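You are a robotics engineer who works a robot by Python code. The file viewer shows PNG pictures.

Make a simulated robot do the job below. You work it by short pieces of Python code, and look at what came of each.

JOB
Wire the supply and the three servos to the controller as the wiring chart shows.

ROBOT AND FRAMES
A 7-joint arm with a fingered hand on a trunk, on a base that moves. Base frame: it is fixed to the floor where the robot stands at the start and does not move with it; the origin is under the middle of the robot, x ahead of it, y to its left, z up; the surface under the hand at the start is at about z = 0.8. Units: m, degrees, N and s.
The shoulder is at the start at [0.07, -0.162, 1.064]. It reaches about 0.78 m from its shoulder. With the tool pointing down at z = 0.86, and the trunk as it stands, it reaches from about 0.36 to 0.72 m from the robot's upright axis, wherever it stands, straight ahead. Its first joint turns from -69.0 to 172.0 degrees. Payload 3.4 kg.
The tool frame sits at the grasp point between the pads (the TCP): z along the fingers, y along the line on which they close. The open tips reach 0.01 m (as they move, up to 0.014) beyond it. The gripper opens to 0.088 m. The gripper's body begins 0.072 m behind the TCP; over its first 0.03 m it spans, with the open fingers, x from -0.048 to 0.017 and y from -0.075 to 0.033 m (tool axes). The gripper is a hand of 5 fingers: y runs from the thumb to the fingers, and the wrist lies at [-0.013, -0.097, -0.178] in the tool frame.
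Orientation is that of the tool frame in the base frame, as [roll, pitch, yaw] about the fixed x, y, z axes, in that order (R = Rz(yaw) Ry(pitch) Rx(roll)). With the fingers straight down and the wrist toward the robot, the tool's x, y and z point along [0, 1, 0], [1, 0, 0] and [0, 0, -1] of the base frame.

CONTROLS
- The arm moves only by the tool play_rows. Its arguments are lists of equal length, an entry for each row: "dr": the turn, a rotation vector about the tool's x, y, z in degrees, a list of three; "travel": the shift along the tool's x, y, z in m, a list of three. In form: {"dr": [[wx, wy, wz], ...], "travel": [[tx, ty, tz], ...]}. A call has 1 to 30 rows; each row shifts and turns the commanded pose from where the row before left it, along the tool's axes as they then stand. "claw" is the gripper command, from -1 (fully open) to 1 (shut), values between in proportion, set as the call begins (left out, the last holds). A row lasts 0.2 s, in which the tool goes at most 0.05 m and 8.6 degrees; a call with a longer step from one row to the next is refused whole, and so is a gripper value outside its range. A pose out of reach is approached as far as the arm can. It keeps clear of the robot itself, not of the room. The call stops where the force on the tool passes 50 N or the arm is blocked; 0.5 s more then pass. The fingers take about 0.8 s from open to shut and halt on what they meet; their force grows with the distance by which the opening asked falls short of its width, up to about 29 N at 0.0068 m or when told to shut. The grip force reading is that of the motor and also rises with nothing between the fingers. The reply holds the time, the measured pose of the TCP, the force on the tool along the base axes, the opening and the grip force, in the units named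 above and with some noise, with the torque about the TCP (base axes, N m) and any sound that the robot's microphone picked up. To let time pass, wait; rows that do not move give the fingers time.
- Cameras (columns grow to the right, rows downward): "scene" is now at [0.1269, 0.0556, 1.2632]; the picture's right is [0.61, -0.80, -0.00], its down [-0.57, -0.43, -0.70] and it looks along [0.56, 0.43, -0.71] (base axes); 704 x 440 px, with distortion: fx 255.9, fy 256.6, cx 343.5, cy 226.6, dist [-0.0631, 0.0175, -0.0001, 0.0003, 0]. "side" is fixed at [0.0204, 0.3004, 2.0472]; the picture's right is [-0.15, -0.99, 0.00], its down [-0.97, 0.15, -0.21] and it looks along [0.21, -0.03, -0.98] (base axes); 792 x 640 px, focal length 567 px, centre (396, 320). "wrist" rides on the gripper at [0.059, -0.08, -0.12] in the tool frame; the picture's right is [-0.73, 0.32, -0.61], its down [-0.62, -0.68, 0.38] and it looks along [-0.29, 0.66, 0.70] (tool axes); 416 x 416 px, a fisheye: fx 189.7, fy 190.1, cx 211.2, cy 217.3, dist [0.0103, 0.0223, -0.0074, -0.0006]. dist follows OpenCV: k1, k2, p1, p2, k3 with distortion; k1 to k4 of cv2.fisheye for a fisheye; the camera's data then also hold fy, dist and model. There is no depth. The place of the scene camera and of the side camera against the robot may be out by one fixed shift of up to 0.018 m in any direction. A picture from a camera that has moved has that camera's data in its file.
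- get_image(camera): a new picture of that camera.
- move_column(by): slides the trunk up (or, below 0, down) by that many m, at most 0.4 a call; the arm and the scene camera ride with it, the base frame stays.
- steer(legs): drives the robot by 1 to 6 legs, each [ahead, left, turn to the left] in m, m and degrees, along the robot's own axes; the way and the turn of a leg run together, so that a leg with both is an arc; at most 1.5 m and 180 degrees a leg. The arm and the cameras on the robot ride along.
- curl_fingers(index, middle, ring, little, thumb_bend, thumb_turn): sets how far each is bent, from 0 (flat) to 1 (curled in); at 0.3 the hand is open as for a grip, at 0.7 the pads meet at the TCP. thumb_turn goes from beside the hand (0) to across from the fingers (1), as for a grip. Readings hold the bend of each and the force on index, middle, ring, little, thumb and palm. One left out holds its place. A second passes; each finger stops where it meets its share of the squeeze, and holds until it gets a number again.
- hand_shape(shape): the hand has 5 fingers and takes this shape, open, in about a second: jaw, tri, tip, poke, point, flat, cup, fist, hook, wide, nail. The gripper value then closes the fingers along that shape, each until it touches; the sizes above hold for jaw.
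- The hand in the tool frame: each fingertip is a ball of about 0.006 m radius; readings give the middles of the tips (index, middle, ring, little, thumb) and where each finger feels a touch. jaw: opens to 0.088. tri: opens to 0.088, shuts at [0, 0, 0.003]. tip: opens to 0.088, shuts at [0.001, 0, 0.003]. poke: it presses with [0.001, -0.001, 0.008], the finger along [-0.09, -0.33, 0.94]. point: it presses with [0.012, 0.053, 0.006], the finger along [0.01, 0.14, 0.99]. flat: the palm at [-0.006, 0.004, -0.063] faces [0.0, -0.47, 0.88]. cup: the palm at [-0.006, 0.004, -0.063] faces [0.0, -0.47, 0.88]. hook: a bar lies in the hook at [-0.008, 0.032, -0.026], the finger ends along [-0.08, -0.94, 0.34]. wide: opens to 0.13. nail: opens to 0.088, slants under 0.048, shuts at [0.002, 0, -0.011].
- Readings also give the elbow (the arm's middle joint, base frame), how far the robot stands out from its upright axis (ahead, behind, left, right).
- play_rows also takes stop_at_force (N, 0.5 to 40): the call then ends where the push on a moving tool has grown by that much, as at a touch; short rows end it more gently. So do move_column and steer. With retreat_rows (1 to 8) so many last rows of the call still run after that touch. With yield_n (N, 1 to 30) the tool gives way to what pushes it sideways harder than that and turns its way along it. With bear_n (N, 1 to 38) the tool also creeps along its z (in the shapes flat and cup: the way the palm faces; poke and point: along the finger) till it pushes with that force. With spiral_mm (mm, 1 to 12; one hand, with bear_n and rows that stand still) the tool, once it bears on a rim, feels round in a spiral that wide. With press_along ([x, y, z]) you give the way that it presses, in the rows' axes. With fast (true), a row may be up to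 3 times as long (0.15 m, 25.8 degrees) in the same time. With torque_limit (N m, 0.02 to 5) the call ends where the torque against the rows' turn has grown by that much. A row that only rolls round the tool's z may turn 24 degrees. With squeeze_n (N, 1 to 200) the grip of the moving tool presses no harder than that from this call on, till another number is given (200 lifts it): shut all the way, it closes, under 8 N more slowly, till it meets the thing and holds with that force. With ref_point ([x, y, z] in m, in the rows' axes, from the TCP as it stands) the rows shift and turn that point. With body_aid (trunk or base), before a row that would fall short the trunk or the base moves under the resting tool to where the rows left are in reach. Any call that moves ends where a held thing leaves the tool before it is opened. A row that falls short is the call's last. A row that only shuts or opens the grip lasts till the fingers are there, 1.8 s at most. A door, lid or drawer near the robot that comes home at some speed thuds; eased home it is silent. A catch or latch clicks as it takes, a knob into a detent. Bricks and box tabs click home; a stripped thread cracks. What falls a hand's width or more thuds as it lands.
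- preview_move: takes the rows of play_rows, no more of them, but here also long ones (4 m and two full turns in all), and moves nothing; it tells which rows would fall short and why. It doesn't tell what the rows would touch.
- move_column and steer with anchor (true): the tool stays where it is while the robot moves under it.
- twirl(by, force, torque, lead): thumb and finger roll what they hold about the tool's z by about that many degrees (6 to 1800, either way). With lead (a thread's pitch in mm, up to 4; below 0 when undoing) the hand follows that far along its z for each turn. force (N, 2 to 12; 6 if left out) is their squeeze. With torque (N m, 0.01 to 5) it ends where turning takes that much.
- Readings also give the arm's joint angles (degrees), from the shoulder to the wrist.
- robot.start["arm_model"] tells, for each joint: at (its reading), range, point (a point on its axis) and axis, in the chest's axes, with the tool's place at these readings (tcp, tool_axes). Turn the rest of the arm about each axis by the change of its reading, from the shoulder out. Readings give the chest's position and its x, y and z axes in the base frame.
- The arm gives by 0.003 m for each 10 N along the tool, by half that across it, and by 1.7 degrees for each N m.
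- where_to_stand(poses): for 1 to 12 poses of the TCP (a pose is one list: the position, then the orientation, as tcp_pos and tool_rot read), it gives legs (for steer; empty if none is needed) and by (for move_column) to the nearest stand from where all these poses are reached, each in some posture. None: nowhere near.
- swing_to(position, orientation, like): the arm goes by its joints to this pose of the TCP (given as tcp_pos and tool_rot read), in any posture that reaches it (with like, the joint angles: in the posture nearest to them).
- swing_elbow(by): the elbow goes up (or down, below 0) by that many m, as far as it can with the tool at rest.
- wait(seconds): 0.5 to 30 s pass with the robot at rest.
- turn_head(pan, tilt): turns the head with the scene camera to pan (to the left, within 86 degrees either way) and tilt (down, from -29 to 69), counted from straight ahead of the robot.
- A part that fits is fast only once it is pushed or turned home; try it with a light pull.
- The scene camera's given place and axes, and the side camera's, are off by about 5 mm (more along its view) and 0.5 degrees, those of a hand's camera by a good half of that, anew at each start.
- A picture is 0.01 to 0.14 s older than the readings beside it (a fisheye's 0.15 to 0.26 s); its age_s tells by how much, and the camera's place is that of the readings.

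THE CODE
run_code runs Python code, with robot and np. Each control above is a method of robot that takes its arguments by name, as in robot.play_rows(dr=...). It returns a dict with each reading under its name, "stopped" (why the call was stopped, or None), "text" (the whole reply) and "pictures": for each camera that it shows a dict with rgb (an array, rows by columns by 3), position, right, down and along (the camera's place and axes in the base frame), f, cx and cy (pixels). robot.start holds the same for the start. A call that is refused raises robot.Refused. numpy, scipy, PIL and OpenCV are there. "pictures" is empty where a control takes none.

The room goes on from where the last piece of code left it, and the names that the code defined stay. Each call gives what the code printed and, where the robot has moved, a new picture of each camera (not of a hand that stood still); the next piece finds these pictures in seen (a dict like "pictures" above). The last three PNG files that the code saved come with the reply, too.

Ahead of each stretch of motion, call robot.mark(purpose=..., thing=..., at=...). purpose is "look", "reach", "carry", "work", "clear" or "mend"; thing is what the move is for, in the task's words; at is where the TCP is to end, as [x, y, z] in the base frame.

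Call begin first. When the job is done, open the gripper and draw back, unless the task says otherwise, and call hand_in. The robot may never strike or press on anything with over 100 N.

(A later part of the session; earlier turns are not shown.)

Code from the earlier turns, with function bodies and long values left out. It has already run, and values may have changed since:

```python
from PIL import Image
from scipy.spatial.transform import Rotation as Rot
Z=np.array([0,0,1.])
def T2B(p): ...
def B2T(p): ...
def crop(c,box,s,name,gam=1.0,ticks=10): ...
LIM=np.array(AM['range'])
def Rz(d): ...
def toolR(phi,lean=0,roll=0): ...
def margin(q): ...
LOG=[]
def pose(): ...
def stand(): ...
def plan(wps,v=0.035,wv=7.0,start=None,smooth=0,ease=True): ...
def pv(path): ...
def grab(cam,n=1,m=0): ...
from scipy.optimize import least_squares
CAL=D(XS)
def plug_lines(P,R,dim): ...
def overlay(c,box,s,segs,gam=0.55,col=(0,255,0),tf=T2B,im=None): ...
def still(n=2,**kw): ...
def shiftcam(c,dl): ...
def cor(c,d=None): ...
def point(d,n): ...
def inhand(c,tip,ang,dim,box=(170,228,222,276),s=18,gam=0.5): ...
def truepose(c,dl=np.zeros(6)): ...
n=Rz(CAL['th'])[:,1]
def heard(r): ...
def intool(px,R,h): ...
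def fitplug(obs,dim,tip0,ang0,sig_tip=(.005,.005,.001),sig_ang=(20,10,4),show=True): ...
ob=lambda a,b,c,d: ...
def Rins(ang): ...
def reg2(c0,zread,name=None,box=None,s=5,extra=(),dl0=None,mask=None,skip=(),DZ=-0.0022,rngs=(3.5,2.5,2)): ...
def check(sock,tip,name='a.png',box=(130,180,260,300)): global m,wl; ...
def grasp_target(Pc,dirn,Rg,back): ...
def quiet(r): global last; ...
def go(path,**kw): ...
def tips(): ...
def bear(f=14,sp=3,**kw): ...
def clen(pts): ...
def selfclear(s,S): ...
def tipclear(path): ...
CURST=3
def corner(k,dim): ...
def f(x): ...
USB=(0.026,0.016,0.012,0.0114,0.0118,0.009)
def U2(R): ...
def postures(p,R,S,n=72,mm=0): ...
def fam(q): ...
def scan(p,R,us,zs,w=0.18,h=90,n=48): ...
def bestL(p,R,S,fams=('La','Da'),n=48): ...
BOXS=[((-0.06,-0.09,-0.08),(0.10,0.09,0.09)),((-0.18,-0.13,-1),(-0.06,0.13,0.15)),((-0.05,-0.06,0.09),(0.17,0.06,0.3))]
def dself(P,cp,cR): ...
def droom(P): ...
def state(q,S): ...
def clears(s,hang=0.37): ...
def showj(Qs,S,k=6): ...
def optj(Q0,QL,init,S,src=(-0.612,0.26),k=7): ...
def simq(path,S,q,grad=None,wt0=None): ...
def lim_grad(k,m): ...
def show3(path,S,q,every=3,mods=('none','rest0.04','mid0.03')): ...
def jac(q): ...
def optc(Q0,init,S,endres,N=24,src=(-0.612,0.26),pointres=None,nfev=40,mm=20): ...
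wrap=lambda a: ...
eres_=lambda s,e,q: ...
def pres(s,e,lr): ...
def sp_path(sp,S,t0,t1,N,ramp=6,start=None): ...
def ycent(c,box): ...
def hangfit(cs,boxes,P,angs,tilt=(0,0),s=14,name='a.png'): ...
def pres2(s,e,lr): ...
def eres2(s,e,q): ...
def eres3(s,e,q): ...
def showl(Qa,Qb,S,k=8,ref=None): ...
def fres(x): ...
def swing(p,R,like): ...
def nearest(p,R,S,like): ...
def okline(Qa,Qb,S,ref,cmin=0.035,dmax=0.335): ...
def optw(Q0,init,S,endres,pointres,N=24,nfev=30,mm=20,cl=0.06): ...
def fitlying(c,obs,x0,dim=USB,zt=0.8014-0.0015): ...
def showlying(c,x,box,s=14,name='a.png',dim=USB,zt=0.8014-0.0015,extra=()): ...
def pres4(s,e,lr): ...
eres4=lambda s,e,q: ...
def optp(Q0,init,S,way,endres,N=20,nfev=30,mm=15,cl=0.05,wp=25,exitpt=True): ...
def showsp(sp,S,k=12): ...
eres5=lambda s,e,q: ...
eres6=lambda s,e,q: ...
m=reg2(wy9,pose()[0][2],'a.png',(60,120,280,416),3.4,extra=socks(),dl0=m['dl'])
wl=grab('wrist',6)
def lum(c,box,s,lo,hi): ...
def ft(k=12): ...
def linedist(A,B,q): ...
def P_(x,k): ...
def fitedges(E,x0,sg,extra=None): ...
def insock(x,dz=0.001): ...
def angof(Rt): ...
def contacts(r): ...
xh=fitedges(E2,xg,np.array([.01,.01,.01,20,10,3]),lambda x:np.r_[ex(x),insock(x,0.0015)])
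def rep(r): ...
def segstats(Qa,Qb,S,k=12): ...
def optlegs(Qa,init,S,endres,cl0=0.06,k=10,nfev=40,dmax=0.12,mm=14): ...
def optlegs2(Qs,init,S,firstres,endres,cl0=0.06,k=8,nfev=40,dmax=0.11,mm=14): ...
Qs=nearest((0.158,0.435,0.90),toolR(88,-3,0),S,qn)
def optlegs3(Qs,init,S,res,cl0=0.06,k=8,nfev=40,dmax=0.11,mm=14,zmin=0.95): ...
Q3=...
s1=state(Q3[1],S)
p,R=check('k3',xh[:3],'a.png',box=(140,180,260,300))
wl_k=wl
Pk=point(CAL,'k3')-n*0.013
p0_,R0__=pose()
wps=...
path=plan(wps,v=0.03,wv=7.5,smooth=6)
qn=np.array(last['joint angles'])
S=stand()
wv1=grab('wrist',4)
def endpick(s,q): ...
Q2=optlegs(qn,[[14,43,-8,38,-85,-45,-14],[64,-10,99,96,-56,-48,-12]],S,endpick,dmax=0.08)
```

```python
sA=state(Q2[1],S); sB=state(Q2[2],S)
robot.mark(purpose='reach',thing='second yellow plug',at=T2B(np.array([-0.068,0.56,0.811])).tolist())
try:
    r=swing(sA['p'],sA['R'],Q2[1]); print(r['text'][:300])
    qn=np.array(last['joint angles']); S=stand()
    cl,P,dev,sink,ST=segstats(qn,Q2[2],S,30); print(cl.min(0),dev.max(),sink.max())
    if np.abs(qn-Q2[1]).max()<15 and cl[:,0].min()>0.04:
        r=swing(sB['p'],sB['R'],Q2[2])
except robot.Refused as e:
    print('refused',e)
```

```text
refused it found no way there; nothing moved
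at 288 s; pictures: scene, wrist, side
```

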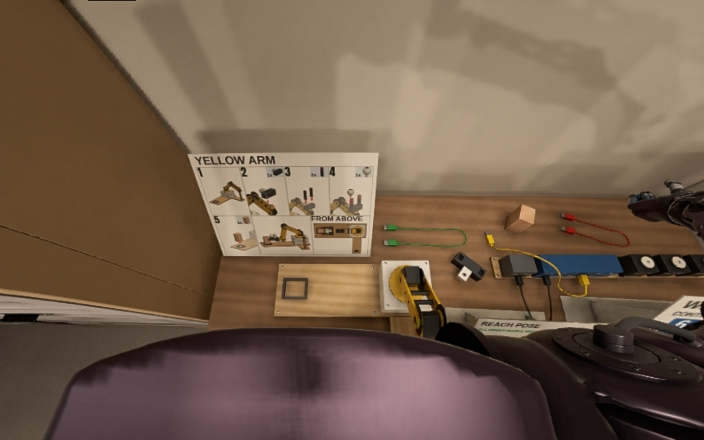

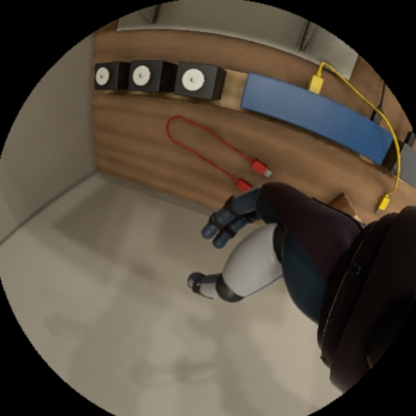

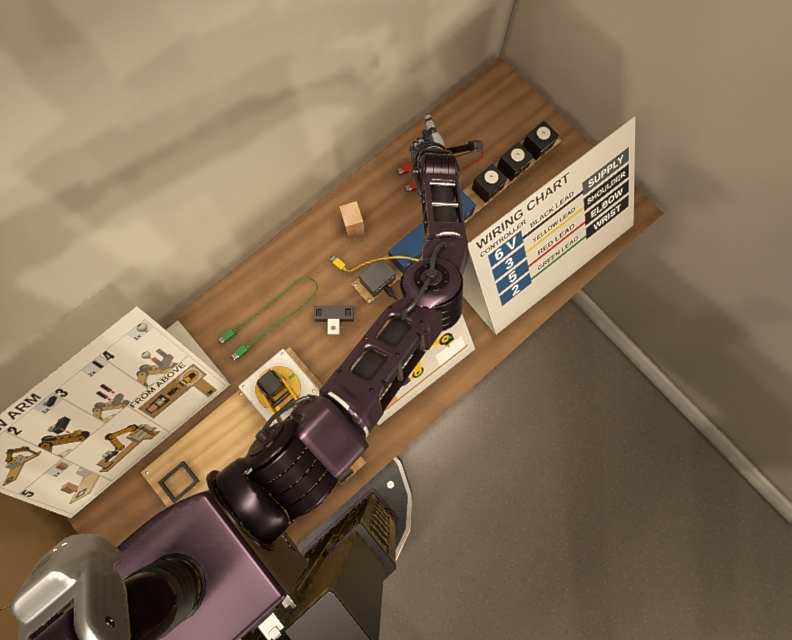

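```python
def tryswing(Qt,label=''):
    s=state(Qt,S); cl,P,dev,sink,ST=segstats(np.array(last['joint angles']),Qt,S,30)
    print(label,np.round(Qt),s['p'].round(3),'room %.3f dev %.3f sink %.3f'%(cl[:,0].min(),dev.max(),sink.max()))
    if cl[:,0].min()<0.04: print('  skip'); return False
    try:
        swing(s['p'],s['R'],Qt); return True
    except robot.Refused as e:
        print('  refused',e); return False
ok=tryswing(np.array([21,34,10,45,-100,-48,-14.]),'bent')
if not ok: ok=tryswing(qn+(np.array([21,34,10,45,-100,-48,-14.])-qn)*0.6,'part')
```

```text
bent [  21.   34.   10.   45. -100.  -48.  -14.] [0.153 0.604 1.092] room 0.027 dev 0.093 sink 0.000
  skip
part [ 23.  50. -12.  44. -92. -20. -14.] [0.168 0.69  1.102] room 0.027 dev 0.023 sink 0.000
  skip
at 288 s; pictures: none, as the robot has not moved
```

```python
def endp(s,q): return np.r_[(s['p']-[-0.06,0.55,0.98])*[15,40,15],Rot.from_matrix(s['R']@toolR(98).T).as_rotvec()*4,max(0,100-q[2])/10]
def optlegs4(Qa,init,S,endres,cl0=0.06,k=8,nfev=40,dmax=0.08,mm=14,j4=42):
    def f(x):
        Q=np.vstack([Qa,x.reshape(-1,7)]); r=[]
        for a,b in zip(Q[:-1],Q[1:]):
            cl,P,dev,sink,ST=segstats(a,b,S,k)
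            r+=list((b-a)/150)+list(np.diff(P,axis=0).ravel()*8)+list(np.maximum(0,cl0-cl[1:,0])*40)+list(np.maximum(0,0.1-cl[1:,1])*40)+list(np.maximum(0,dev-dmax)*30)+list(np.maximum(0,sink-0.01)*30)+list(np.maximum(0,0.96-P[1:,2])*30)
            r+=list(np.maximum(0,mm-np.minimum(b-LIM[:,0],LIM[:,1]-b))/5)+[max(0,j4-b[3])/2]
        return np.r_[r,endres(ST[-1],Q[-1])]
    s=least_squares(f,np.ravel(init),x_scale=20,max_nfev=nfev); Q=np.vstack([Qa,s.x.reshape(-1,7)]); print('cost %.2f'%s.cost)
    for a,b in zip(Q[:-1],Q[1:]):
        cl,P,dev,sink,ST=segstats(a,b,S,30); print('  ',b.round(),'p',P[-1].round(3),'el',ST[-1]['el'].round(2),'room %.3f self %.3f dev %.3f sink %.3f len %.2f'%(cl[:,0].min(),cl[:,1].min(),dev.max(),sink.max(),np.linalg.norm(np.diff(P,axis=0),axis=1).sum()))
    return Q
Q3=optlegs4(qn,[[15,55,-15,45,-90,-15,-14],[25,22,30,45,-101,-45,-26],[64,-10,99,96,-56,-48,-12]],S,endp,cl0=0.09)
```

```text
cost 0.99
   [  7.  66.   4.  48. -56.   2.   3.] p [0.269 0.602 1.148] el [-0.06  0.28  1.22] room 0.087 self 0.213 dev 0.037 sink 0.000 len 0.15
   [ 38.  20.  48.  61. -71. -43.  -8.] p [0.165 0.587 1.062] el [-0.22  0.43  1.12] room 0.088 self 0.144 dev 0.020 sink 0.000 len 0.16
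   [ 68. -10. 100. 101. -56. -49. -17.] p [-0.029  0.551  0.979] el [-0.37  0.52  1.21] room 0.090 self 0.122 dev 0.011 sink 0.000 len 0.22
at 288 s; pictures: none, as the robot has not moved
```

```python
ok=tryswing(Q3[2],'second')
if not ok: ok=tryswing(Q3[1],'first')
```

```text
second [ 38.  20.  48.  61. -71. -43.  -8.] [0.165 0.587 1.062] room -0.024 dev 0.201 sink 0.000
  skip
first [  7.  66.   4.  48. -56.   2.   3.] [0.269 0.602 1.148] room 0.087 dev 0.037 sink 0.000
t 289.4 stop None p [0.2686 0.6011 1.1463] phi -52.6 zdir [0.93  0.327 0.17 ] F [-0.6 -0.3 -0.5] w 0.0334 gf 0.0
   q [6.9, 67.4, 2.6, 48.8, -49.7, 0.8, -2.0] el [-0.062  0.28   1.218] stand [-0.507  0.166 90.141  1.333]
at 289 s; pictures: scene, wrist, side
```

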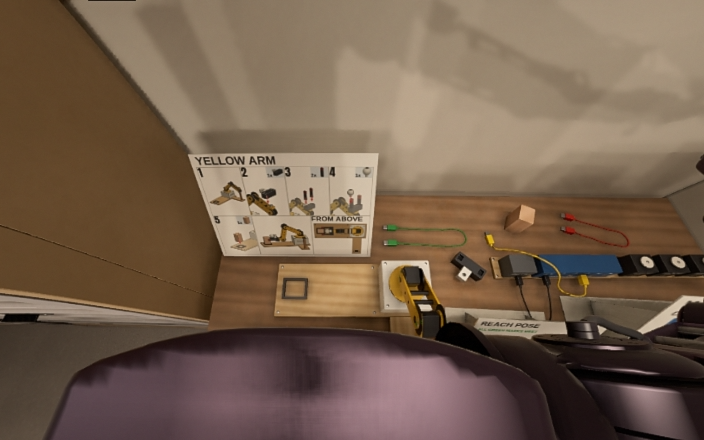

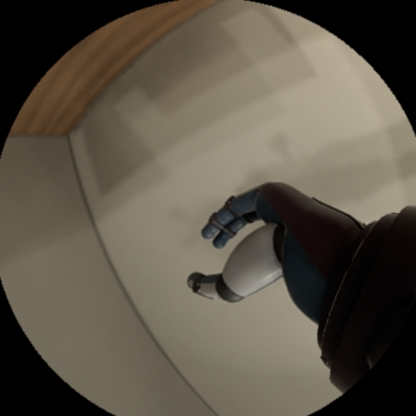

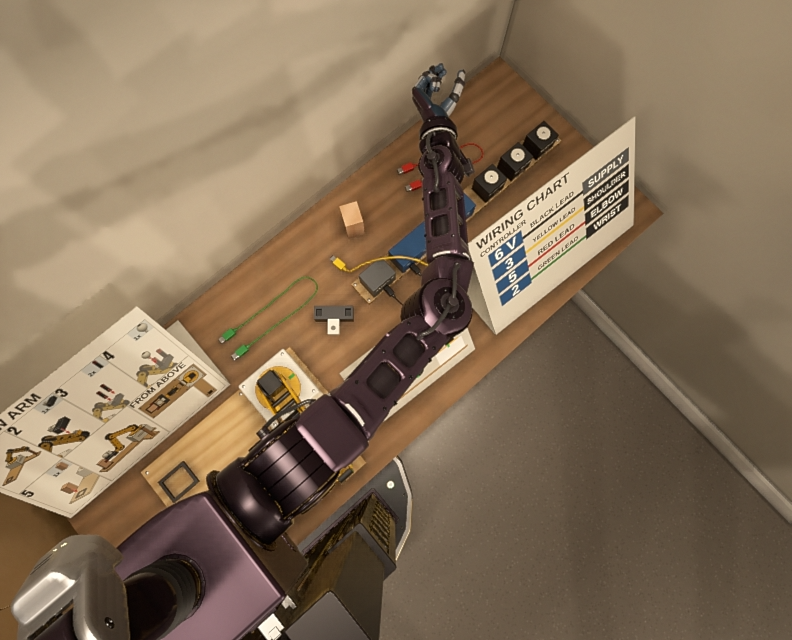

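```python
S=stand(); qn=np.array(last['joint angles'])
Qe=nearest((-0.06,0.55,0.94),toolR(98),S,np.array([64,-13,102,98,-55,-44,-12.])); print(Qe.round(),margin(Qe))
cl,P,dev,sink,ST=segstats(qn,Qe,S,30); print('direct',cl.min(0),dev.max(),sink.max())
ok=False
if cl[:,0].min()>0.055: ok=tryswing(Qe,'direct')
if not ok:
    ok=tryswing(Q3[2],'second')
    if ok:
        ok=tryswing(Qe,'end')
        if not ok: ok=tryswing(Q3[3],'end2')
```

```text
[ 62. -16. 101. 101. -51. -42. -13.] 6.954461166590363
direct [0.0727 0.1059] 0.08752468182026525 0.0
direct [ 62. -16. 101. 101. -51. -42. -13.] [-0.06  0.55  0.94] room 0.073 dev 0.088 sink 0.000
t 293.3 stop None p [-0.0601  0.5495  0.9402] phi 98.3 zdir [-0.005 -0.002 -1.   ] F [ 0.  -1.1  0.9] w 0.0336 gf 0.2
   q [89.4, -2.3, 134.9, 102.5, -27.4, -18.4, -67.5] el [-0.343  0.546  1.303] stand [-0.508  0.166 90.146  1.327]
at 293 s; pictures: scene, wrist, side
```

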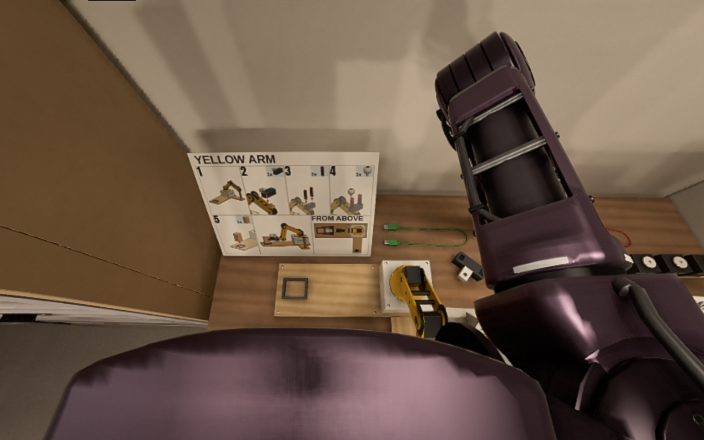

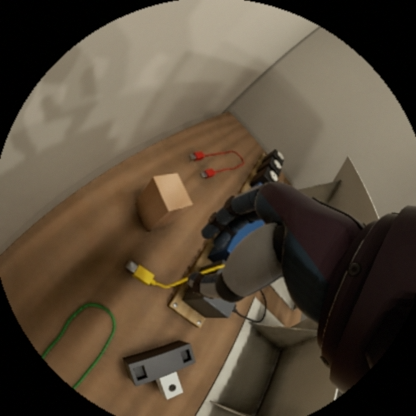

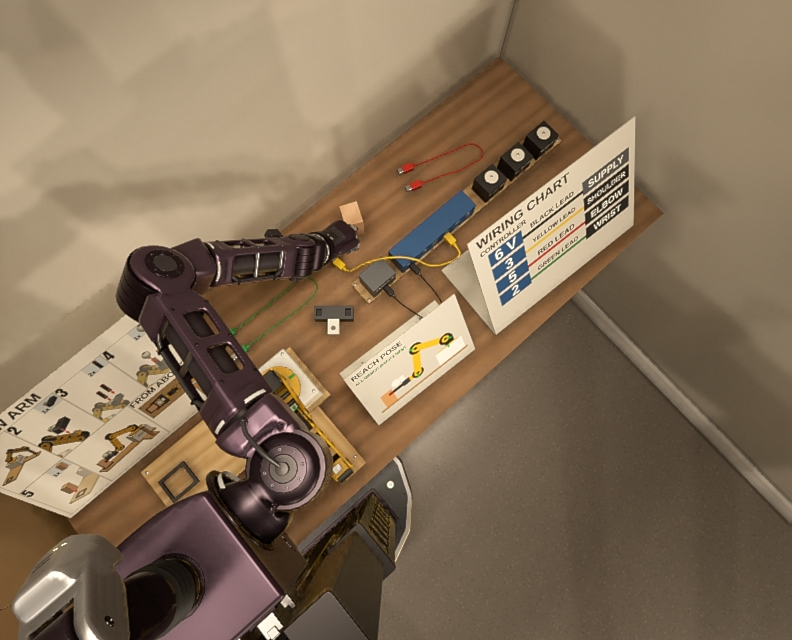

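```python
wy=grab('wrist',6); wy['st']=CURST
crop(wy,(118,250,168,295),20,'a.png',gam=0.8,ticks=5)
S=stand(); qn=np.array(last['joint angles'])
path=plan([(np.array([-0.068,0.56,0.86]),toolR(98)),(np.array([-0.068,0.56,0.811]),toolR(98))],v=0.025)
show3(path,S,qn,every=2); pv(path)
```

```text
none min room 0.105 self 0.130 lead 0.188 0.107 at [6 6 1 2] margin 10 at 6 err 0.000 end [ 68.   0. 137.  75. -19.  -8. -63.] [-0.33  0.51  1.19]
rest0.04 min room 0.105 self 0.127 lead 0.188 0.107 at [6 6 1 2] margin 12 at 6 err 0.000 end [ 67.  -1. 135.  75. -29.  -9. -50.] [-0.33  0.51  1.19]
     0 [-0.06  0.55  0.93] [ 87.  -2. 135. 100. -28. -18. -65.] [-0.34  0.54  1.29] [0.115 0.139 0.191 0.108]
     2 [-0.07  0.56  0.89] [ 79.  -3. 135.  92. -28. -16. -59.] [-0.34  0.54  1.25] [0.109 0.139 0.196 0.107]
     4 [-0.07  0.56  0.84] [ 72.  -2. 135.  83. -28. -12. -54.] [-0.34  0.52  1.21] [0.105 0.132 1.    1.   ]
     6 [-0.07  0.56  0.81] [ 67.  -1. 135.  75. -29.  -9. -50.] [-0.33  0.51  1.19] [0.105 0.127 1.    1.   ]
mid0.03 min room 0.105 self 0.128 lead 0.188 0.107 at [6 6 1 2] margin 11 at 6 err 0.000 end [ 67.  -1. 136.  75. -26.  -8. -54.] [-0.33  0.51  1.19]
every row is in reach
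fingertips at the last pose, as now bent (base frame): [[0.458, 0.344, 0.808], [0.446, 0.336, 0.808], [0.418, 0.348, 0.857], [0.41, 0.342, 0.863], [0.424, 0.373, 0.809]]
at 293 s; pictures: scene, wrist, side, a.png
```

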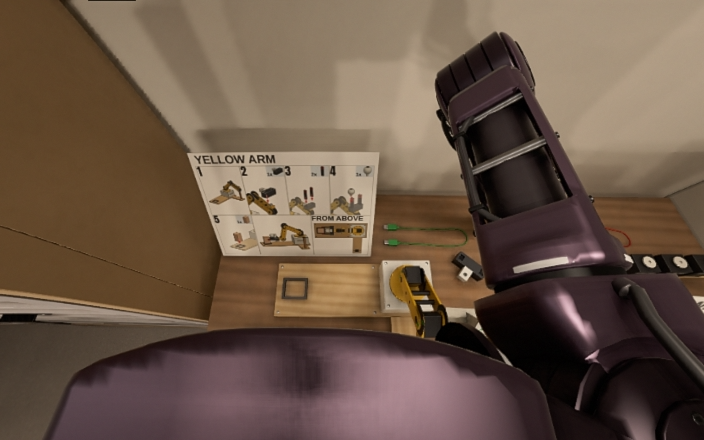

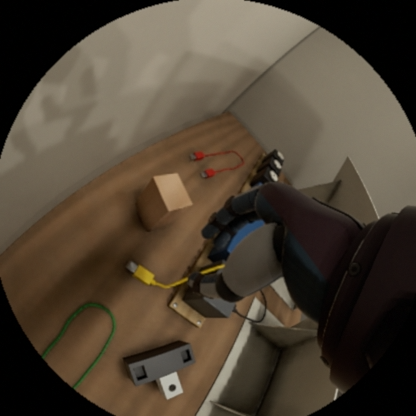

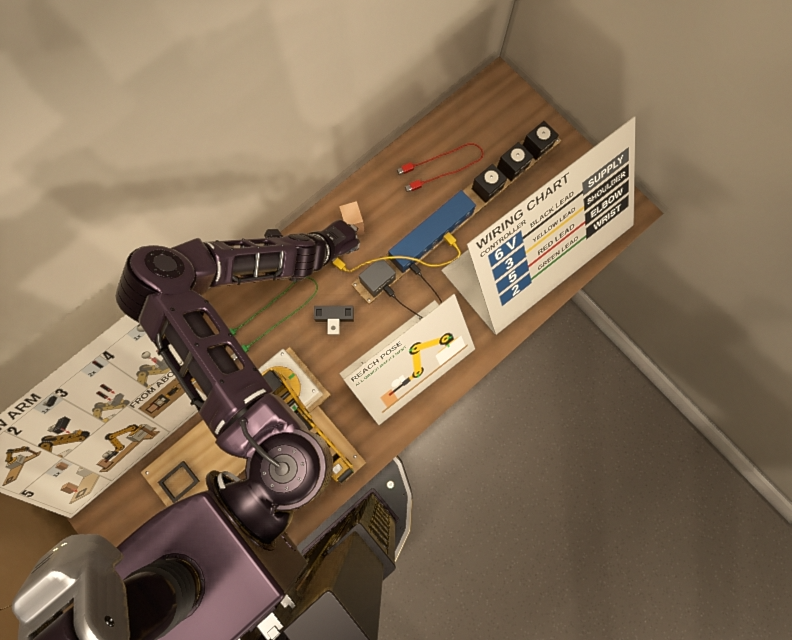

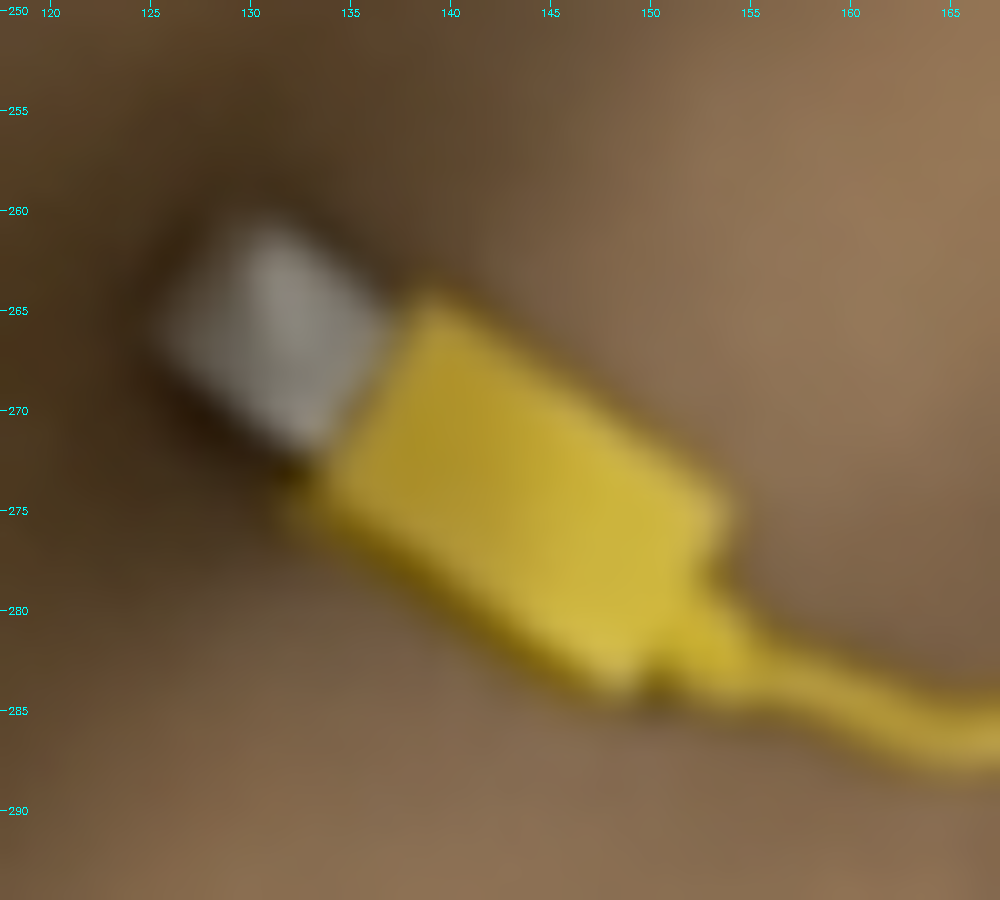

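```python
c=cor(wy)
obs=[(('b',1,-1,1),(138.7,263.4)),(('b',1,1,1),(133,273.8)),(('b',-1,-1,1),(154.8,274.8)),(('b',-1,1,1),(148.7,285.2))]
for zt in (0.7999,0.8014,0.803): xl=fitlying(c,obs,[-0.068,0.562,98],zt=zt)
xl=fitlying(c,obs,[-0.068,0.562,98],zt=0.8014)
showlying(c,xl,(118,250,168,295),s=20,zt=0.8014)
print(truepose(wy)[0],pose()[0])
for r in LOG:
    if 205<r['clock']<214: print(r['clock'],B2T(r['tcp_pos']).round(4),r['width'],r['stopped'],r['fingertips'][0],r['fingertips'][4])
```

```text
plug [-0.0638  0.5599 97.3808] res [ 0.3  0.6 -0.1 -0.2 -0.5  0.2  0.2 -0.6]
plug [-0.0643  0.5601 97.3922] res [ 0.3  0.6 -0.1 -0.2 -0.4  0.2  0.2 -0.5]
plug [-0.0648  0.5604 97.4045] res [ 0.2  0.5 -0.2 -0.2 -0.3  0.2  0.2 -0.4]
plug [-0.0643  0.5601 97.3922] res [ 0.3  0.6 -0.1 -0.2 -0.4  0.2  0.2 -0.5]
[-0.059   0.5505  0.9404] [-0.0601  0.5495  0.9402]
206.7 [-0.029   0.5466  0.8792] 0.0537  [0.0068, 0.0335, 0.0038] [-0.0009, -0.0337, 0.0019]
206.7 [-0.029   0.5466  0.8792] 0.0537 None [0.0068, 0.0335, 0.0038] [-0.0009, -0.0337, 0.0019]
210.2 [-0.029   0.5567  0.8099] 0.0539  [0.0068, 0.0335, 0.0038] [-0.0009, -0.0337, 0.0019]
210.2 [-0.029   0.5567  0.8099] 0.0539 None [0.0068, 0.0335, 0.0038] [-0.0009, -0.0337, 0.0019]
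211.1 [-0.0288  0.5556  0.8105] 0.0546 None [0.0068, 0.0335, 0.0038] [-0.0009, -0.0337, 0.0019]
213.7 [-0.0288  0.5557  0.8106] 0.0115 None [0.0073, 0.0089, 0.0031] [0.0, -0.0136, 0.0024]
at 293 s; pictures: a.png
```

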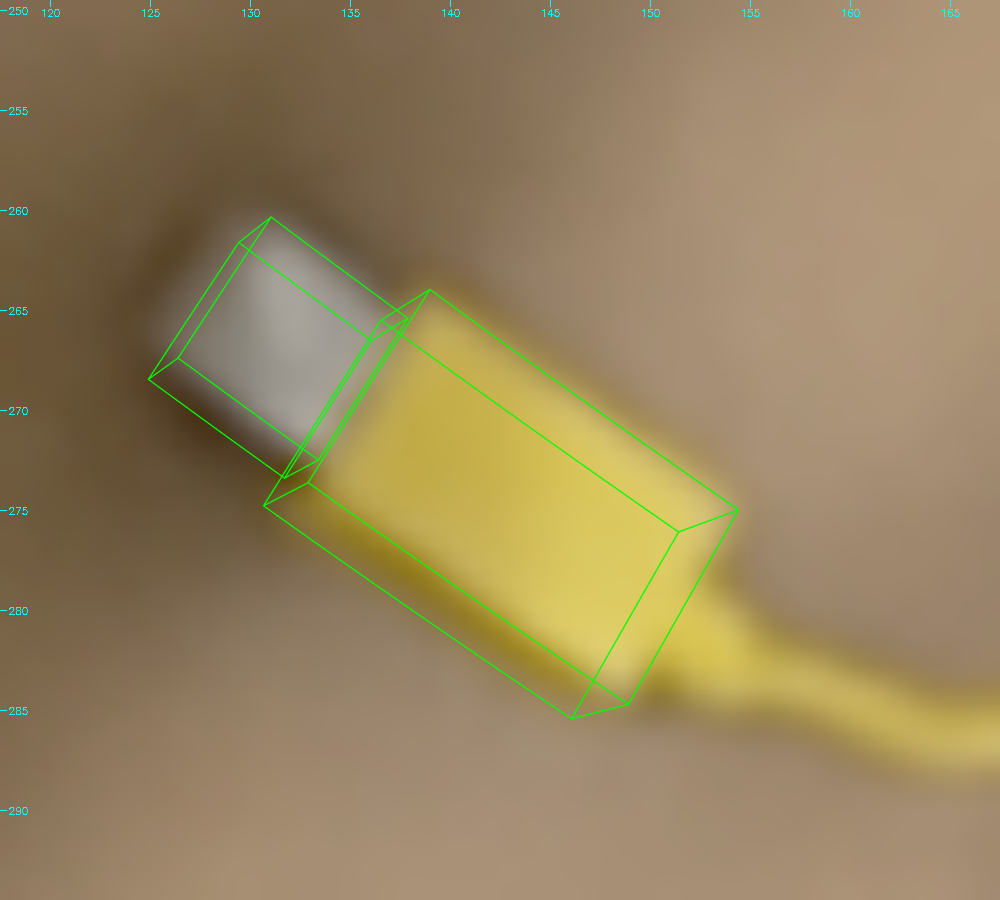

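```python
dirp=np.array([np.cos(np.radians(97.4)),np.sin(np.radians(97.4)),0])
pg=np.array([-0.0654,0.5591,0.8125])-0.0015*dirp; Rg=toolR(97.4)
r=go(plan([(pg+Z*0.05,Rg),(pg+Z*0.012,Rg)],v=0.028,smooth=4)+[(pg+Z*0.004,Rg),(pg,Rg)])
wy2=grab('wrist',6); wy2['st']=CURST
tip=np.array([0.0259,0,0.0045]); ang=np.zeros(3)
Image.fromarray(inhand(wy2,tip,ang,USB,box=(168,225,228,285),s=16,gam=0.6)).save('a.png')
crop(wy2,(168,225,228,285),16,'b.png',gam=0.6,ticks=5)
```

```text
t 295.4 stop  p [-0.0665  0.5587  0.8137] phi 97.2 zdir [ 0.002  0.002 -1.   ] F [-0.1 -0.5 -1.1] w 0.0336 gf 0.0
   q [68.0, 0.3, 137.4, 75.7, -17.0, -7.9, -64.0] el [-0.33   0.512  1.195] stand [-0.508  0.167 90.146  1.329]
at 295 s; pictures: scene, wrist, side, a.png, b.png
```

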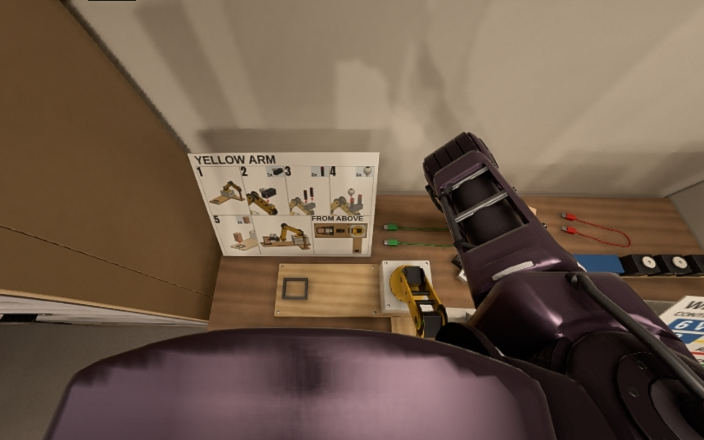

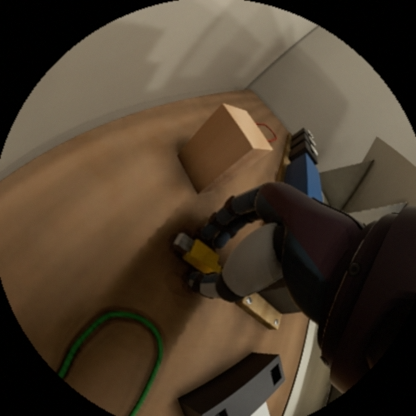

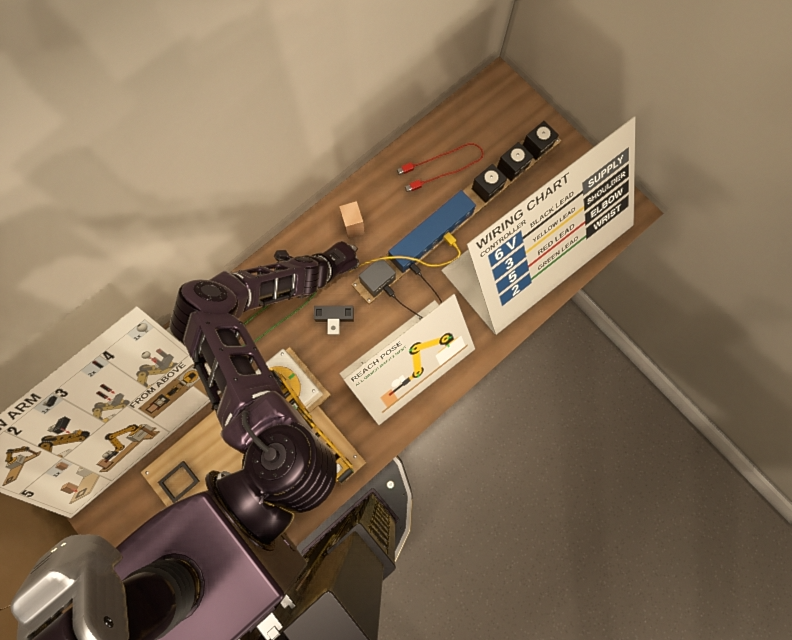

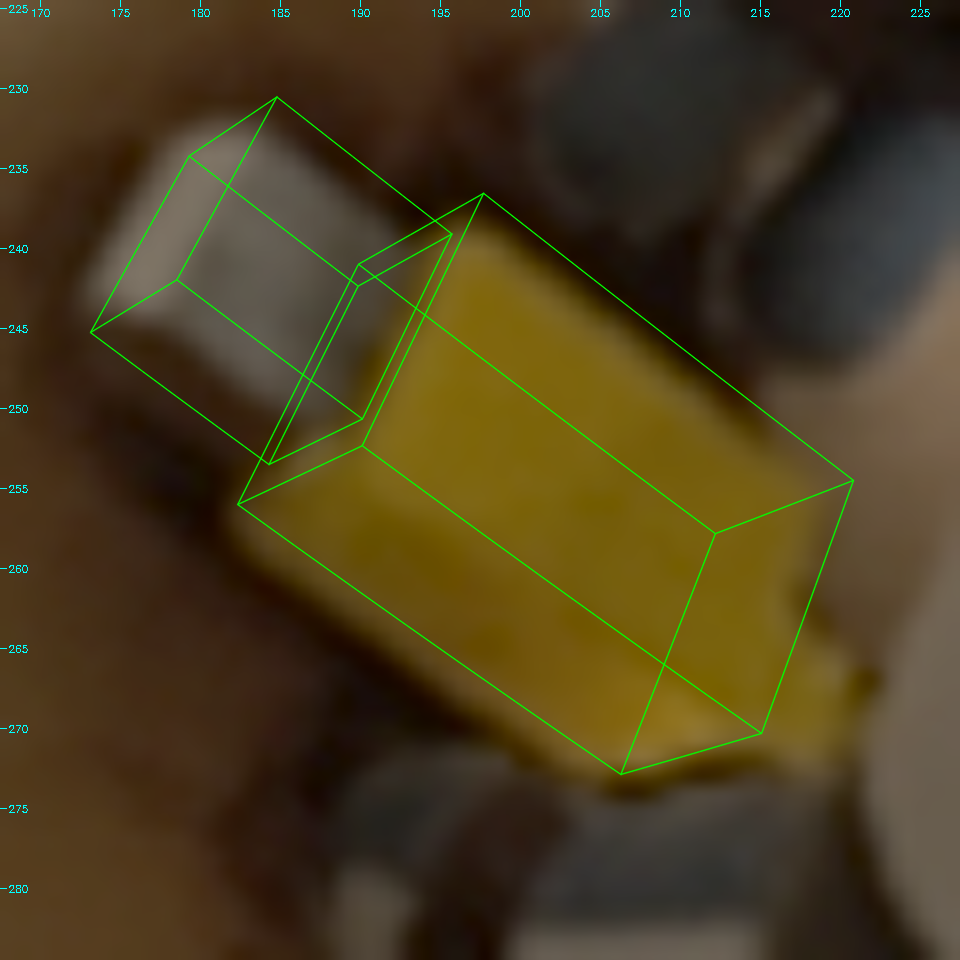

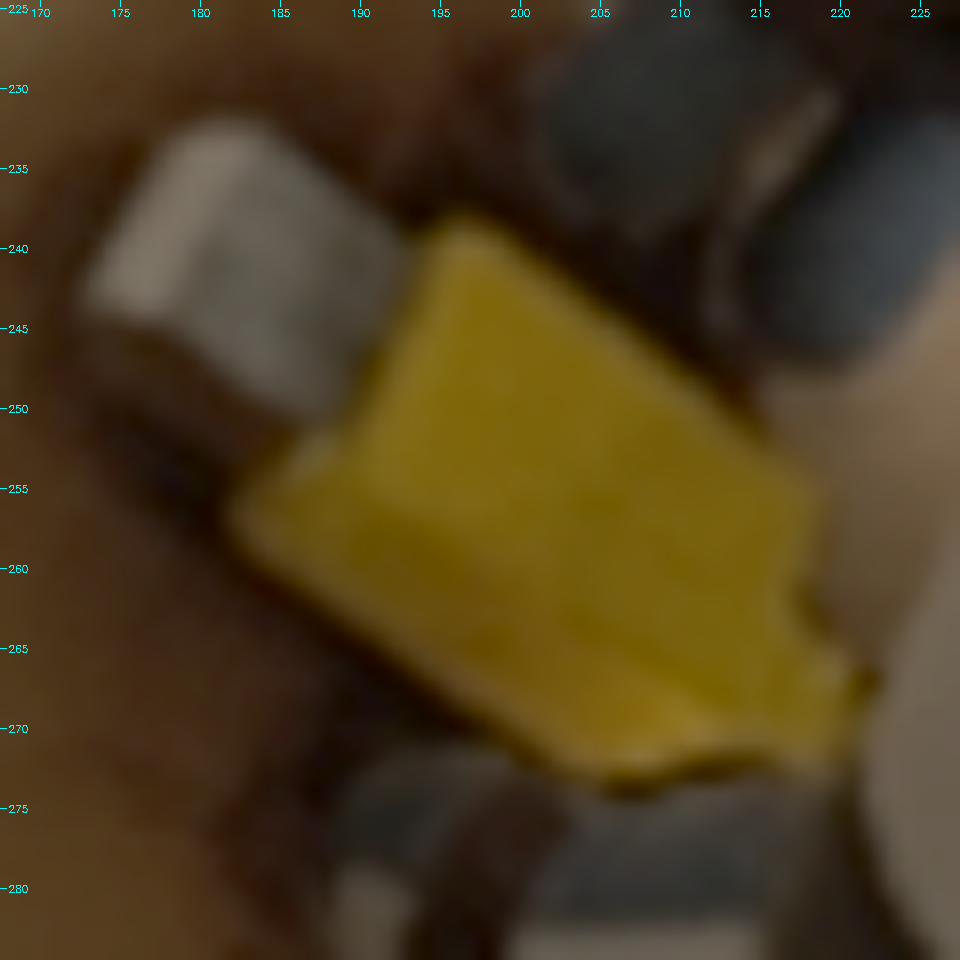

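```python
p,R=pose()
r=go([(p,R),(p-Z*0.0027,R)])
r=still(1,claw=1,squeeze_n=12); rep(r); print(r.get('touch'))
wy3=grab('wrist',6); wy3['st']=CURST
tip=np.array([0.0259,0,0.003])
Image.fromarray(inhand(wy3,tip,ang,USB,box=(168,225,228,285),s=16,gam=0.6)).save('a.png')
```

```text
t 295.9 stop  p [-0.0647  0.5598  0.8091] phi 97.2 zdir [ 0.002  0.002 -1.   ] F [0.1 0.3 0.2] w 0.0336 gf 0.0
   q [67.6, 0.4, 137.5, 74.9, -16.9, -7.6, -63.8] el [-0.327  0.514  1.19 ] stand [-0.508  0.167 90.146  1.329]
t 298.3 stop None p [-0.0655  0.5583  0.8106] phi 97.2 zdir [ 0.002  0.002 -1.   ] F [-0.2 -0.1  0.5] w 0.0132 gf 11.8
   q [67.6, 0.5, 137.5, 74.9, -17.0, -7.6, -63.9] el [-0.327  0.515  1.191] stand [-0.508  0.167 90.146  1.329]
    [] T [-0.   -0.04  0.01] [[0.0075, 0.011, 0.0032], [-0.0078, 0.0109, 0.0029], [-0.0004, -0.0132, 0.0023]] [5.2, 5.1, 0.1, 0.0, 10.3, 0.0] mF [0.1 0.  0.1]
[[0.0082, 0.0069, 0.003], [-0.0082, 0.0064, 0.003], None, None, [0.0003, -0.0092, 0.0016]]
at 298 s; pictures: scene, wrist, side, a.png
```

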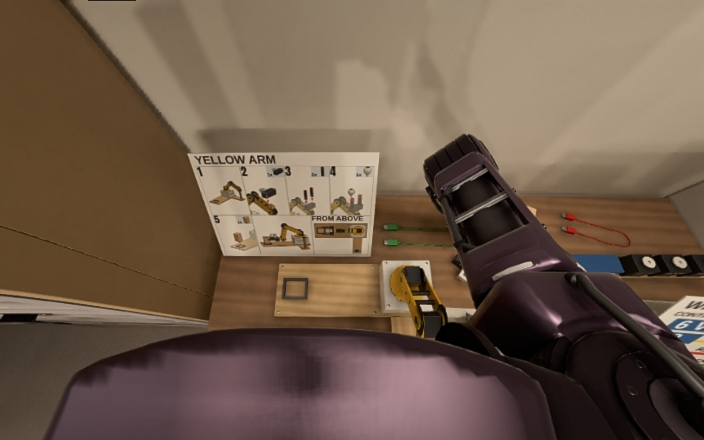

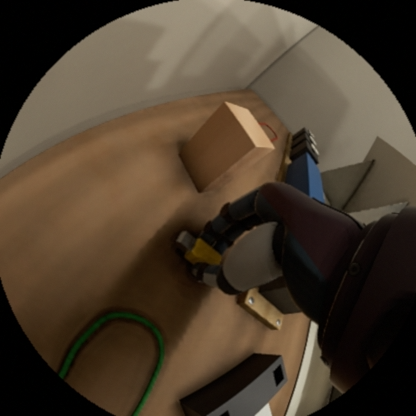

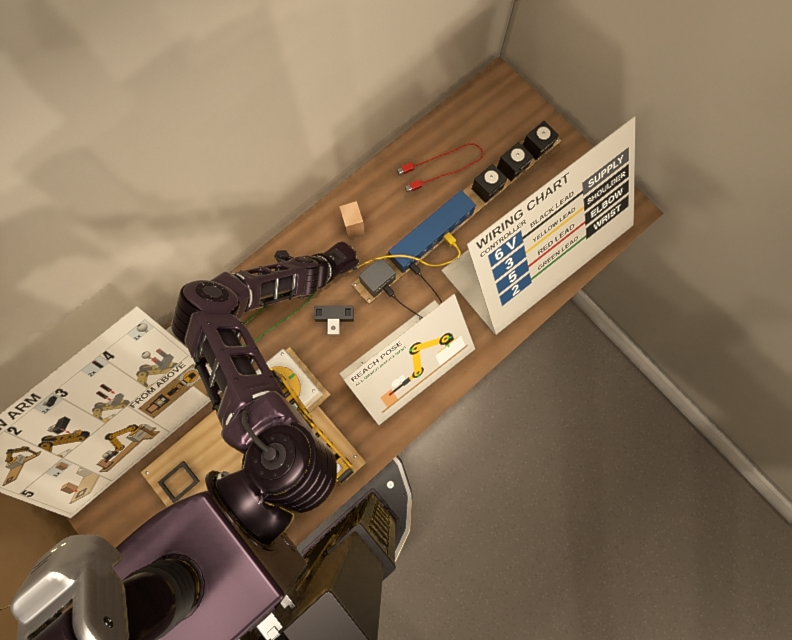

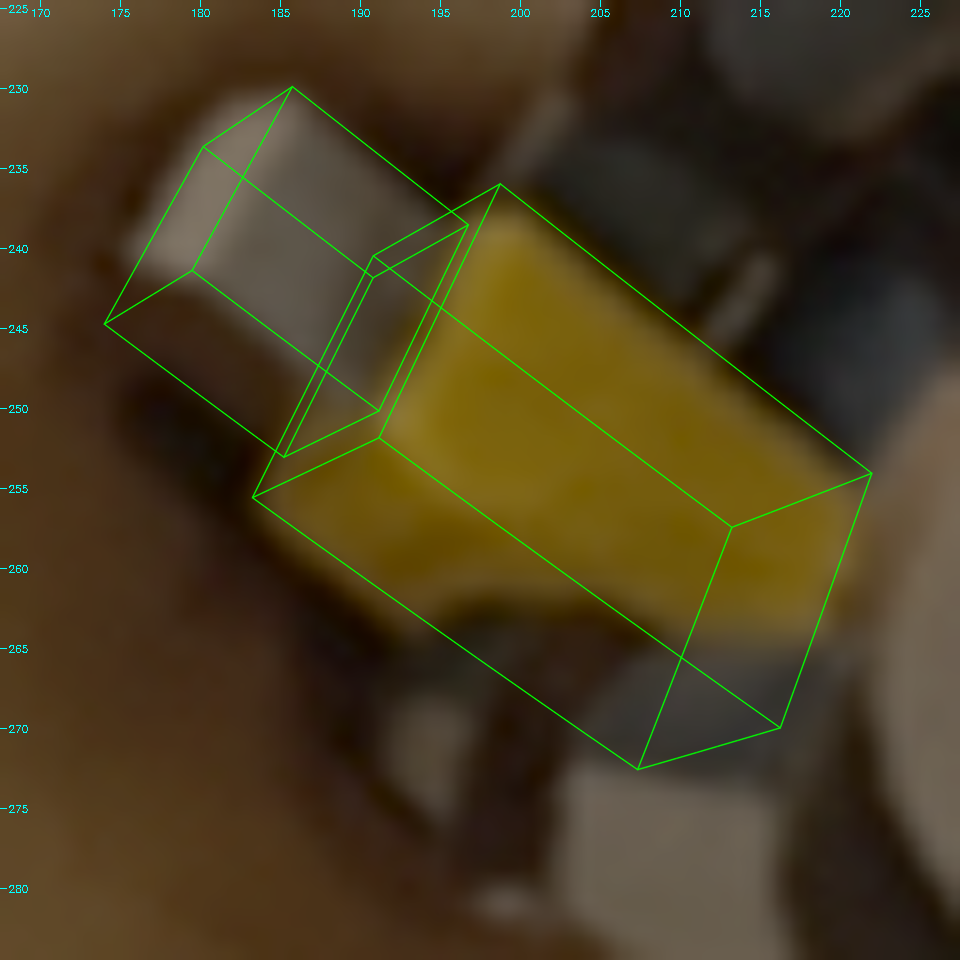

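```python
def insp(s,back=0.0): return point(CAL,s)-n*(0.0145+back)+Z*0.005
TG={'v1':(insp('v1',0.018),toolR(90.5)),'v2':(insp('v2',0.018),toolR(90.5)),'v2in':(insp('v2'),toolR(90.5)),'k5':(insp('k5',0.018),toolR(90.5)),'r1':(np.array([0.2105,0.637,0.811]),toolR(161)),'r2':(np.array([0.196,0.591,0.811]),toolR(161)),'k2':(insp('k2',0.018),toolR(90.5)),'v3':(insp('v3',0.018),toolR(90.5))}
for u in (-0.33,-0.30,-0.27,-0.24,-0.20):
    for z in (1.19,1.22,1.25):
        out=[]
        for k,(p,R) in TG.items():
            b=bestL(p,R,(u,0.18,90,z),n=72)
            out.append(k+(' --      ' if b is None else ' %3.0f/%2.0f'%(b[1]*1000,b[2])))
        print(u,z,' | '.join(out))
print(BOXS)
```

```text
-0.33 1.19 v1  23/34 | v2  21/36 | v2in  28/38 | k5  18/31 | r1 126/24 | r2 100/19 | k2  46/17 | v3 --      
-0.33 1.22 v1  23/35 | v2  14/26 | v2in  24/20 | k5  18/31 | r1 121/25 | r2  99/19 | k2  46/18 | v3 --      
-0.33 1.25 v1  23/35 | v2   6/13 | v2in  15/13 | k5  18/30 | r1 112/27 | r2  95/21 | k2  46/18 | v3 --      
-0.3 1.19 v1  23/34 | v2  28/36 | v2in  42/38 | k5  18/28 | r1 132/22 | r2 104/19 | k2  46/12 | v3 --      
-0.3 1.22 v1  23/33 | v2  25/37 | v2in  36/37 | k5  18/28 | r1 128/24 | r2 102/19 | k2  46/15 | v3 --      
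-0.3 1.25 v1  23/34 | v2  19/27 | v2in  25/37 | k5  18/26 | r1 121/26 | r2  99/19 | k2  46/14 | v3 --      
-0.27 1.19 v1  23/32 | v2  28/36 | v2in  43/36 | k5  18/23 | r1 136/23 | r2 106/18 | k2  46/ 8 | v3  11/22
-0.27 1.22 v1  23/33 | v2  28/35 | v2in  43/36 | k5  18/24 | r1 132/23 | r2 105/18 | k2  46/11 | v3   2/11
-0.27 1.25 v1  23/34 | v2  26/37 | v2in  37/38 | k5  18/22 | r1 126/24 | r2 102/19 | k2  46/10 | v3 -15/ 4
-0.24 1.19 v1  23/31 | v2  28/34 | v2in  43/35 | k5  18/18 | r1 131/22 | r2 108/16 | k2  46/ 5 | v3  26/26
-0.24 1.22 v1  23/31 | v2  28/34 | v2in  43/36 | k5  18/20 | r1 127/23 | r2 106/16 | k2  46/ 7 | v3  22/26
-0.24 1.25 v1  23/31 | v2  28/36 | v2in  43/37 | k5  18/19 | r1 122/24 | r2 104/17 | k2  46/ 5 | v3  15/18
-0.2 1.19 v1  23/28 | v2  28/33 | v2in  43/35 | k5  18/12 | r1 118/21 | r2 108/15 | k2  46/ 0 | v3  29/30
-0.2 1.22 v1  23/26 | v2  28/33 | v2in  43/34 | k5  18/15 | r1 117/21 | r2 107/15 | k2  46/ 0 | v3  27/32
-0.2 1.25 v1  23/25 | v2  28/34 | v2in  43/35 | k5  18/14 | r1 117/21 | r2 105/17 | k2 --       | v3  29/31
[((-0.06, -0.09, -0.08), (0.1, 0.09, 0.09)), ((-0.18, -0.13, -1), (-0.06, 0.13, 0.15)), ((-0.05, -0.06, 0.09), (0.17, 0.06, 0.3))]
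at 298 s; pictures: none, as the robot has not moved
```

```python
S=stand(); qn=np.array(last['joint angles']); p0_,R0__=pose()
S2=(-0.28,0.178,90.1,S[3]); S3=(-0.28,0.178,90.1,1.22)
pT=insp('v1',0.02); b=bestL(pT,toolR(90.5),S3,n=120); print(b[1:],pT)
# hand before the drive such that drive + trunk descent end above the boxes near v1
for pe in [(0.03,0.48,1.02),(0.06,0.47,1.02)]:
    pe=np.array(pe); Re=toolR(91)
    path1=plan([(p0_+[0.003,-0.003,0.06],R0__),(np.array([-0.02,0.52,0.95]),toolR(94)),(pe,Re)],v=0.035,smooth=8)
    ends=show3(path1,S,qn,every=3)
    for q in ends[:2]:
        print(' drive',[round(clears(state(q,(S[0]+(S2[0]-S[0])*t,0.172,90.1,S[3])))[0],3) for t in (0,.25,.5,.75,1)],' column',[round(clears(state(q,(S2[0],S2[1],90.1,z)))[0],3) for z in (1.3,1.26,1.22)],state(q,S3)['p'].round(3))
        s=state(q,S3); path2=plan([(pT+Z*0.05,toolR(90.5)),(pT,toolR(90.5))],v=0.02,start=(s['p'],s['R']),smooth=5)
        show3(path2,S3,q,every=0)
```

```text
(np.float64(0.02143898380342385), np.float64(33.07183789792697), array([ 62.4807,  14.9403, 113.0222,  95.3963, -38.4997, -47.9282, -39.8936]), array([-0.0159,  0.5018,  1.076 ])) [0.3157 0.4162 0.8347]
none min room 0.094 self 0.133 lead 0.126 0.107 at [8 0 8 2] margin 9 at 0 err 0.000 end [102.  15. 129. 107. -39. -21. -73.] [-0.25  0.53  1.38]
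rest0.04 min room 0.094 self 0.132 lead 0.126 0.107 at [8 0 8 2] margin 10 at 0 err 0.000 end [ 94.   9. 121. 107. -49. -29. -54.] [-0.28  0.54  1.34]
     0 [-0.06  0.56  0.83] [ 70.   0. 137.  78. -19.  -9. -63.] [-0.33  0.52  1.2 ] [0.107 0.132 1.    1.   ]
     3 [-0.04  0.54  0.91] [ 83.   1. 134.  96. -29. -18. -61.] [-0.32  0.54  1.27] [0.125 0.147 0.168 0.107]
     6 [0.01 0.5  0.99] [ 91.   6. 127. 105. -41. -25. -58.] [-0.29  0.54  1.32] [0.126 0.148 0.141 0.107]
mid0.03 min room 0.094 self 0.133 lead 0.126 0.107 at [8 0 8 2] margin 10 at 0 err 0.000 end [ 98.  11. 124. 107. -46. -26. -61.] [-0.27  0.54  1.35]
 drive [np.float64(0.097), np.float64(0.077), np.float64(0.078), np.float64(0.081), np.float64(0.084)]  column [np.float64(0.087), np.float64(0.078), np.float64(0.075)] [0.258 0.491 0.911]
none min room 0.003 self 0.155 lead 0.107 0.107 at [5 0 0 0] margin 15 at 8 err 0.000 end [ 84.  28. 132.  95. -32. -31. -77.] [0.04 0.51 1.18]
rest0.04 min room 0.003 self 0.154 lead 0.107 0.107 at [5 0 0 0] margin 20 at 0 err 0.000 end [ 71.  19. 120.  95. -38. -41. -52.] [0.   0.51 1.12]
mid0.03 min room 0.003 self 0.154 lead 0.107 0.107 at [5 0 0 0] margin 19 at 0 err 0.000 end [ 78.  24. 127.  95. -36. -36. -64.] [0.02 0.51 1.15]
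 drive [np.float64(0.097), np.float64(0.077), np.float64(0.078), np.float64(0.081), np.float64(0.084)]  column [np.float64(0.087), np.float64(0.078), np.float64(0.075)] [0.258 0.491 0.911]
none min room 0.003 self 0.154 lead 0.107 0.107 at [5 0 0 0] margin 22 at 8 err 0.000 end [ 76.  22. 125.  95. -37. -37. -60.] [0.02 0.51 1.14]
rest0.04 min room 0.003 self 0.147 lead 0.107 0.107 at [5 8 0 1] margin 27 at 0 err 0.000 end [ 59.  14. 110.  95. -38. -50. -36.] [-0.02  0.5   1.06]
mid0.03 min room 0.003 self 0.154 lead 0.107 0.107 at [5 0 0 0] margin 27 at 0 err 0.000 end [ 70.  19. 120.  95. -38. -42. -51.] [0.   0.51 1.11]
none min room 0.070 self 0.133 lead 0.105 0.107 at [8 0 8 2] margin 9 at 0 err 0.000 end [103.  21. 128. 102. -42. -20. -74.] [-0.22  0.52  1.38]
rest0.04 min room 0.070 self 0.133 lead 0.105 0.107 at [8 0 8 2] margin 10 at 0 err 0.000 end [ 93.  14. 120. 102. -52. -30. -53.] [-0.25  0.53  1.33]
     0 [-0.06  0.56  0.83] [ 70.   0. 137.  79. -19.  -9. -63.] [-0.33  0.52  1.2 ] [0.107 0.133 1.    1.   ]
     3 [-0.04  0.53  0.92] [ 84.   1. 134.  98. -30. -19. -62.] [-0.32  0.54  1.28] [0.128 0.148 0.167 0.107]
     6 [0.03 0.49 0.99] [ 92.  10. 126. 103. -44. -26. -58.] [-0.27  0.54  1.32] [0.108 0.156 0.126 0.107]
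mid0.03 min room 0.070 self 0.133 lead 0.105 0.107 at [8 0 8 2] margin 10 at 0 err 0.000 end [ 98.  17. 124. 102. -49. -26. -61.] [-0.24  0.53  1.35]
 drive [np.float64(0.074), np.float64(0.067), np.float64(0.07), np.float64(0.073), np.float64(0.076)]  column [np.float64(0.079), np.float64(0.069), np.float64(0.067)] [0.288 0.481 0.911]
none min room 0.003 self 0.167 lead 0.122 0.107 at [4 0 0 0] margin 15 at 7 err 0.000 end [ 85.  28. 132.  95. -32. -31. -77.] [0.04 0.51 1.18]
rest0.04 min room 0.003 self 0.167 lead 0.122 0.107 at [4 0 0 0] margin 20 at 0 err 0.000 end [ 73.  20. 122.  95. -38. -40. -55.] [0.01 0.51 1.12]
mid0.03 min room 0.003 self 0.167 lead 0.122 0.107 at [4 0 0 0] margin 20 at 7 err 0.000 end [ 79.  24. 127.  95. -35. -35. -66.] [0.03 0.51 1.15]
 drive [np.float64(0.074), np.float64(0.067), np.float64(0.07), np.float64(0.073), np.float64(0.076)]  column [np.float64(0.079), np.float64(0.069), np.float64(0.067)] [0.288 0.481 0.911]
none min room 0.003 self 0.166 lead 0.122 0.107 at [4 0 0 1] margin 22 at 7 err 0.000 end [ 76.  22. 125.  95. -37. -37. -60.] [0.02 0.51 1.14]
rest0.04 min room 0.003 self 0.149 lead 0.122 0.107 at [4 7 0 1] margin 29 at 0 err 0.000 end [ 61.  14. 111.  95. -38. -49. -38.] [-0.02  0.5   1.07]
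mid0.03 min room 0.003 self 0.164 lead 0.122 0.107 at [4 7 0 1] margin 27 at 7 err 0.000 end [ 71.  19. 120.  95. -38. -42. -51.] [0.   0.51 1.11]
at 298 s; pictures: none, as the robot has not moved
```

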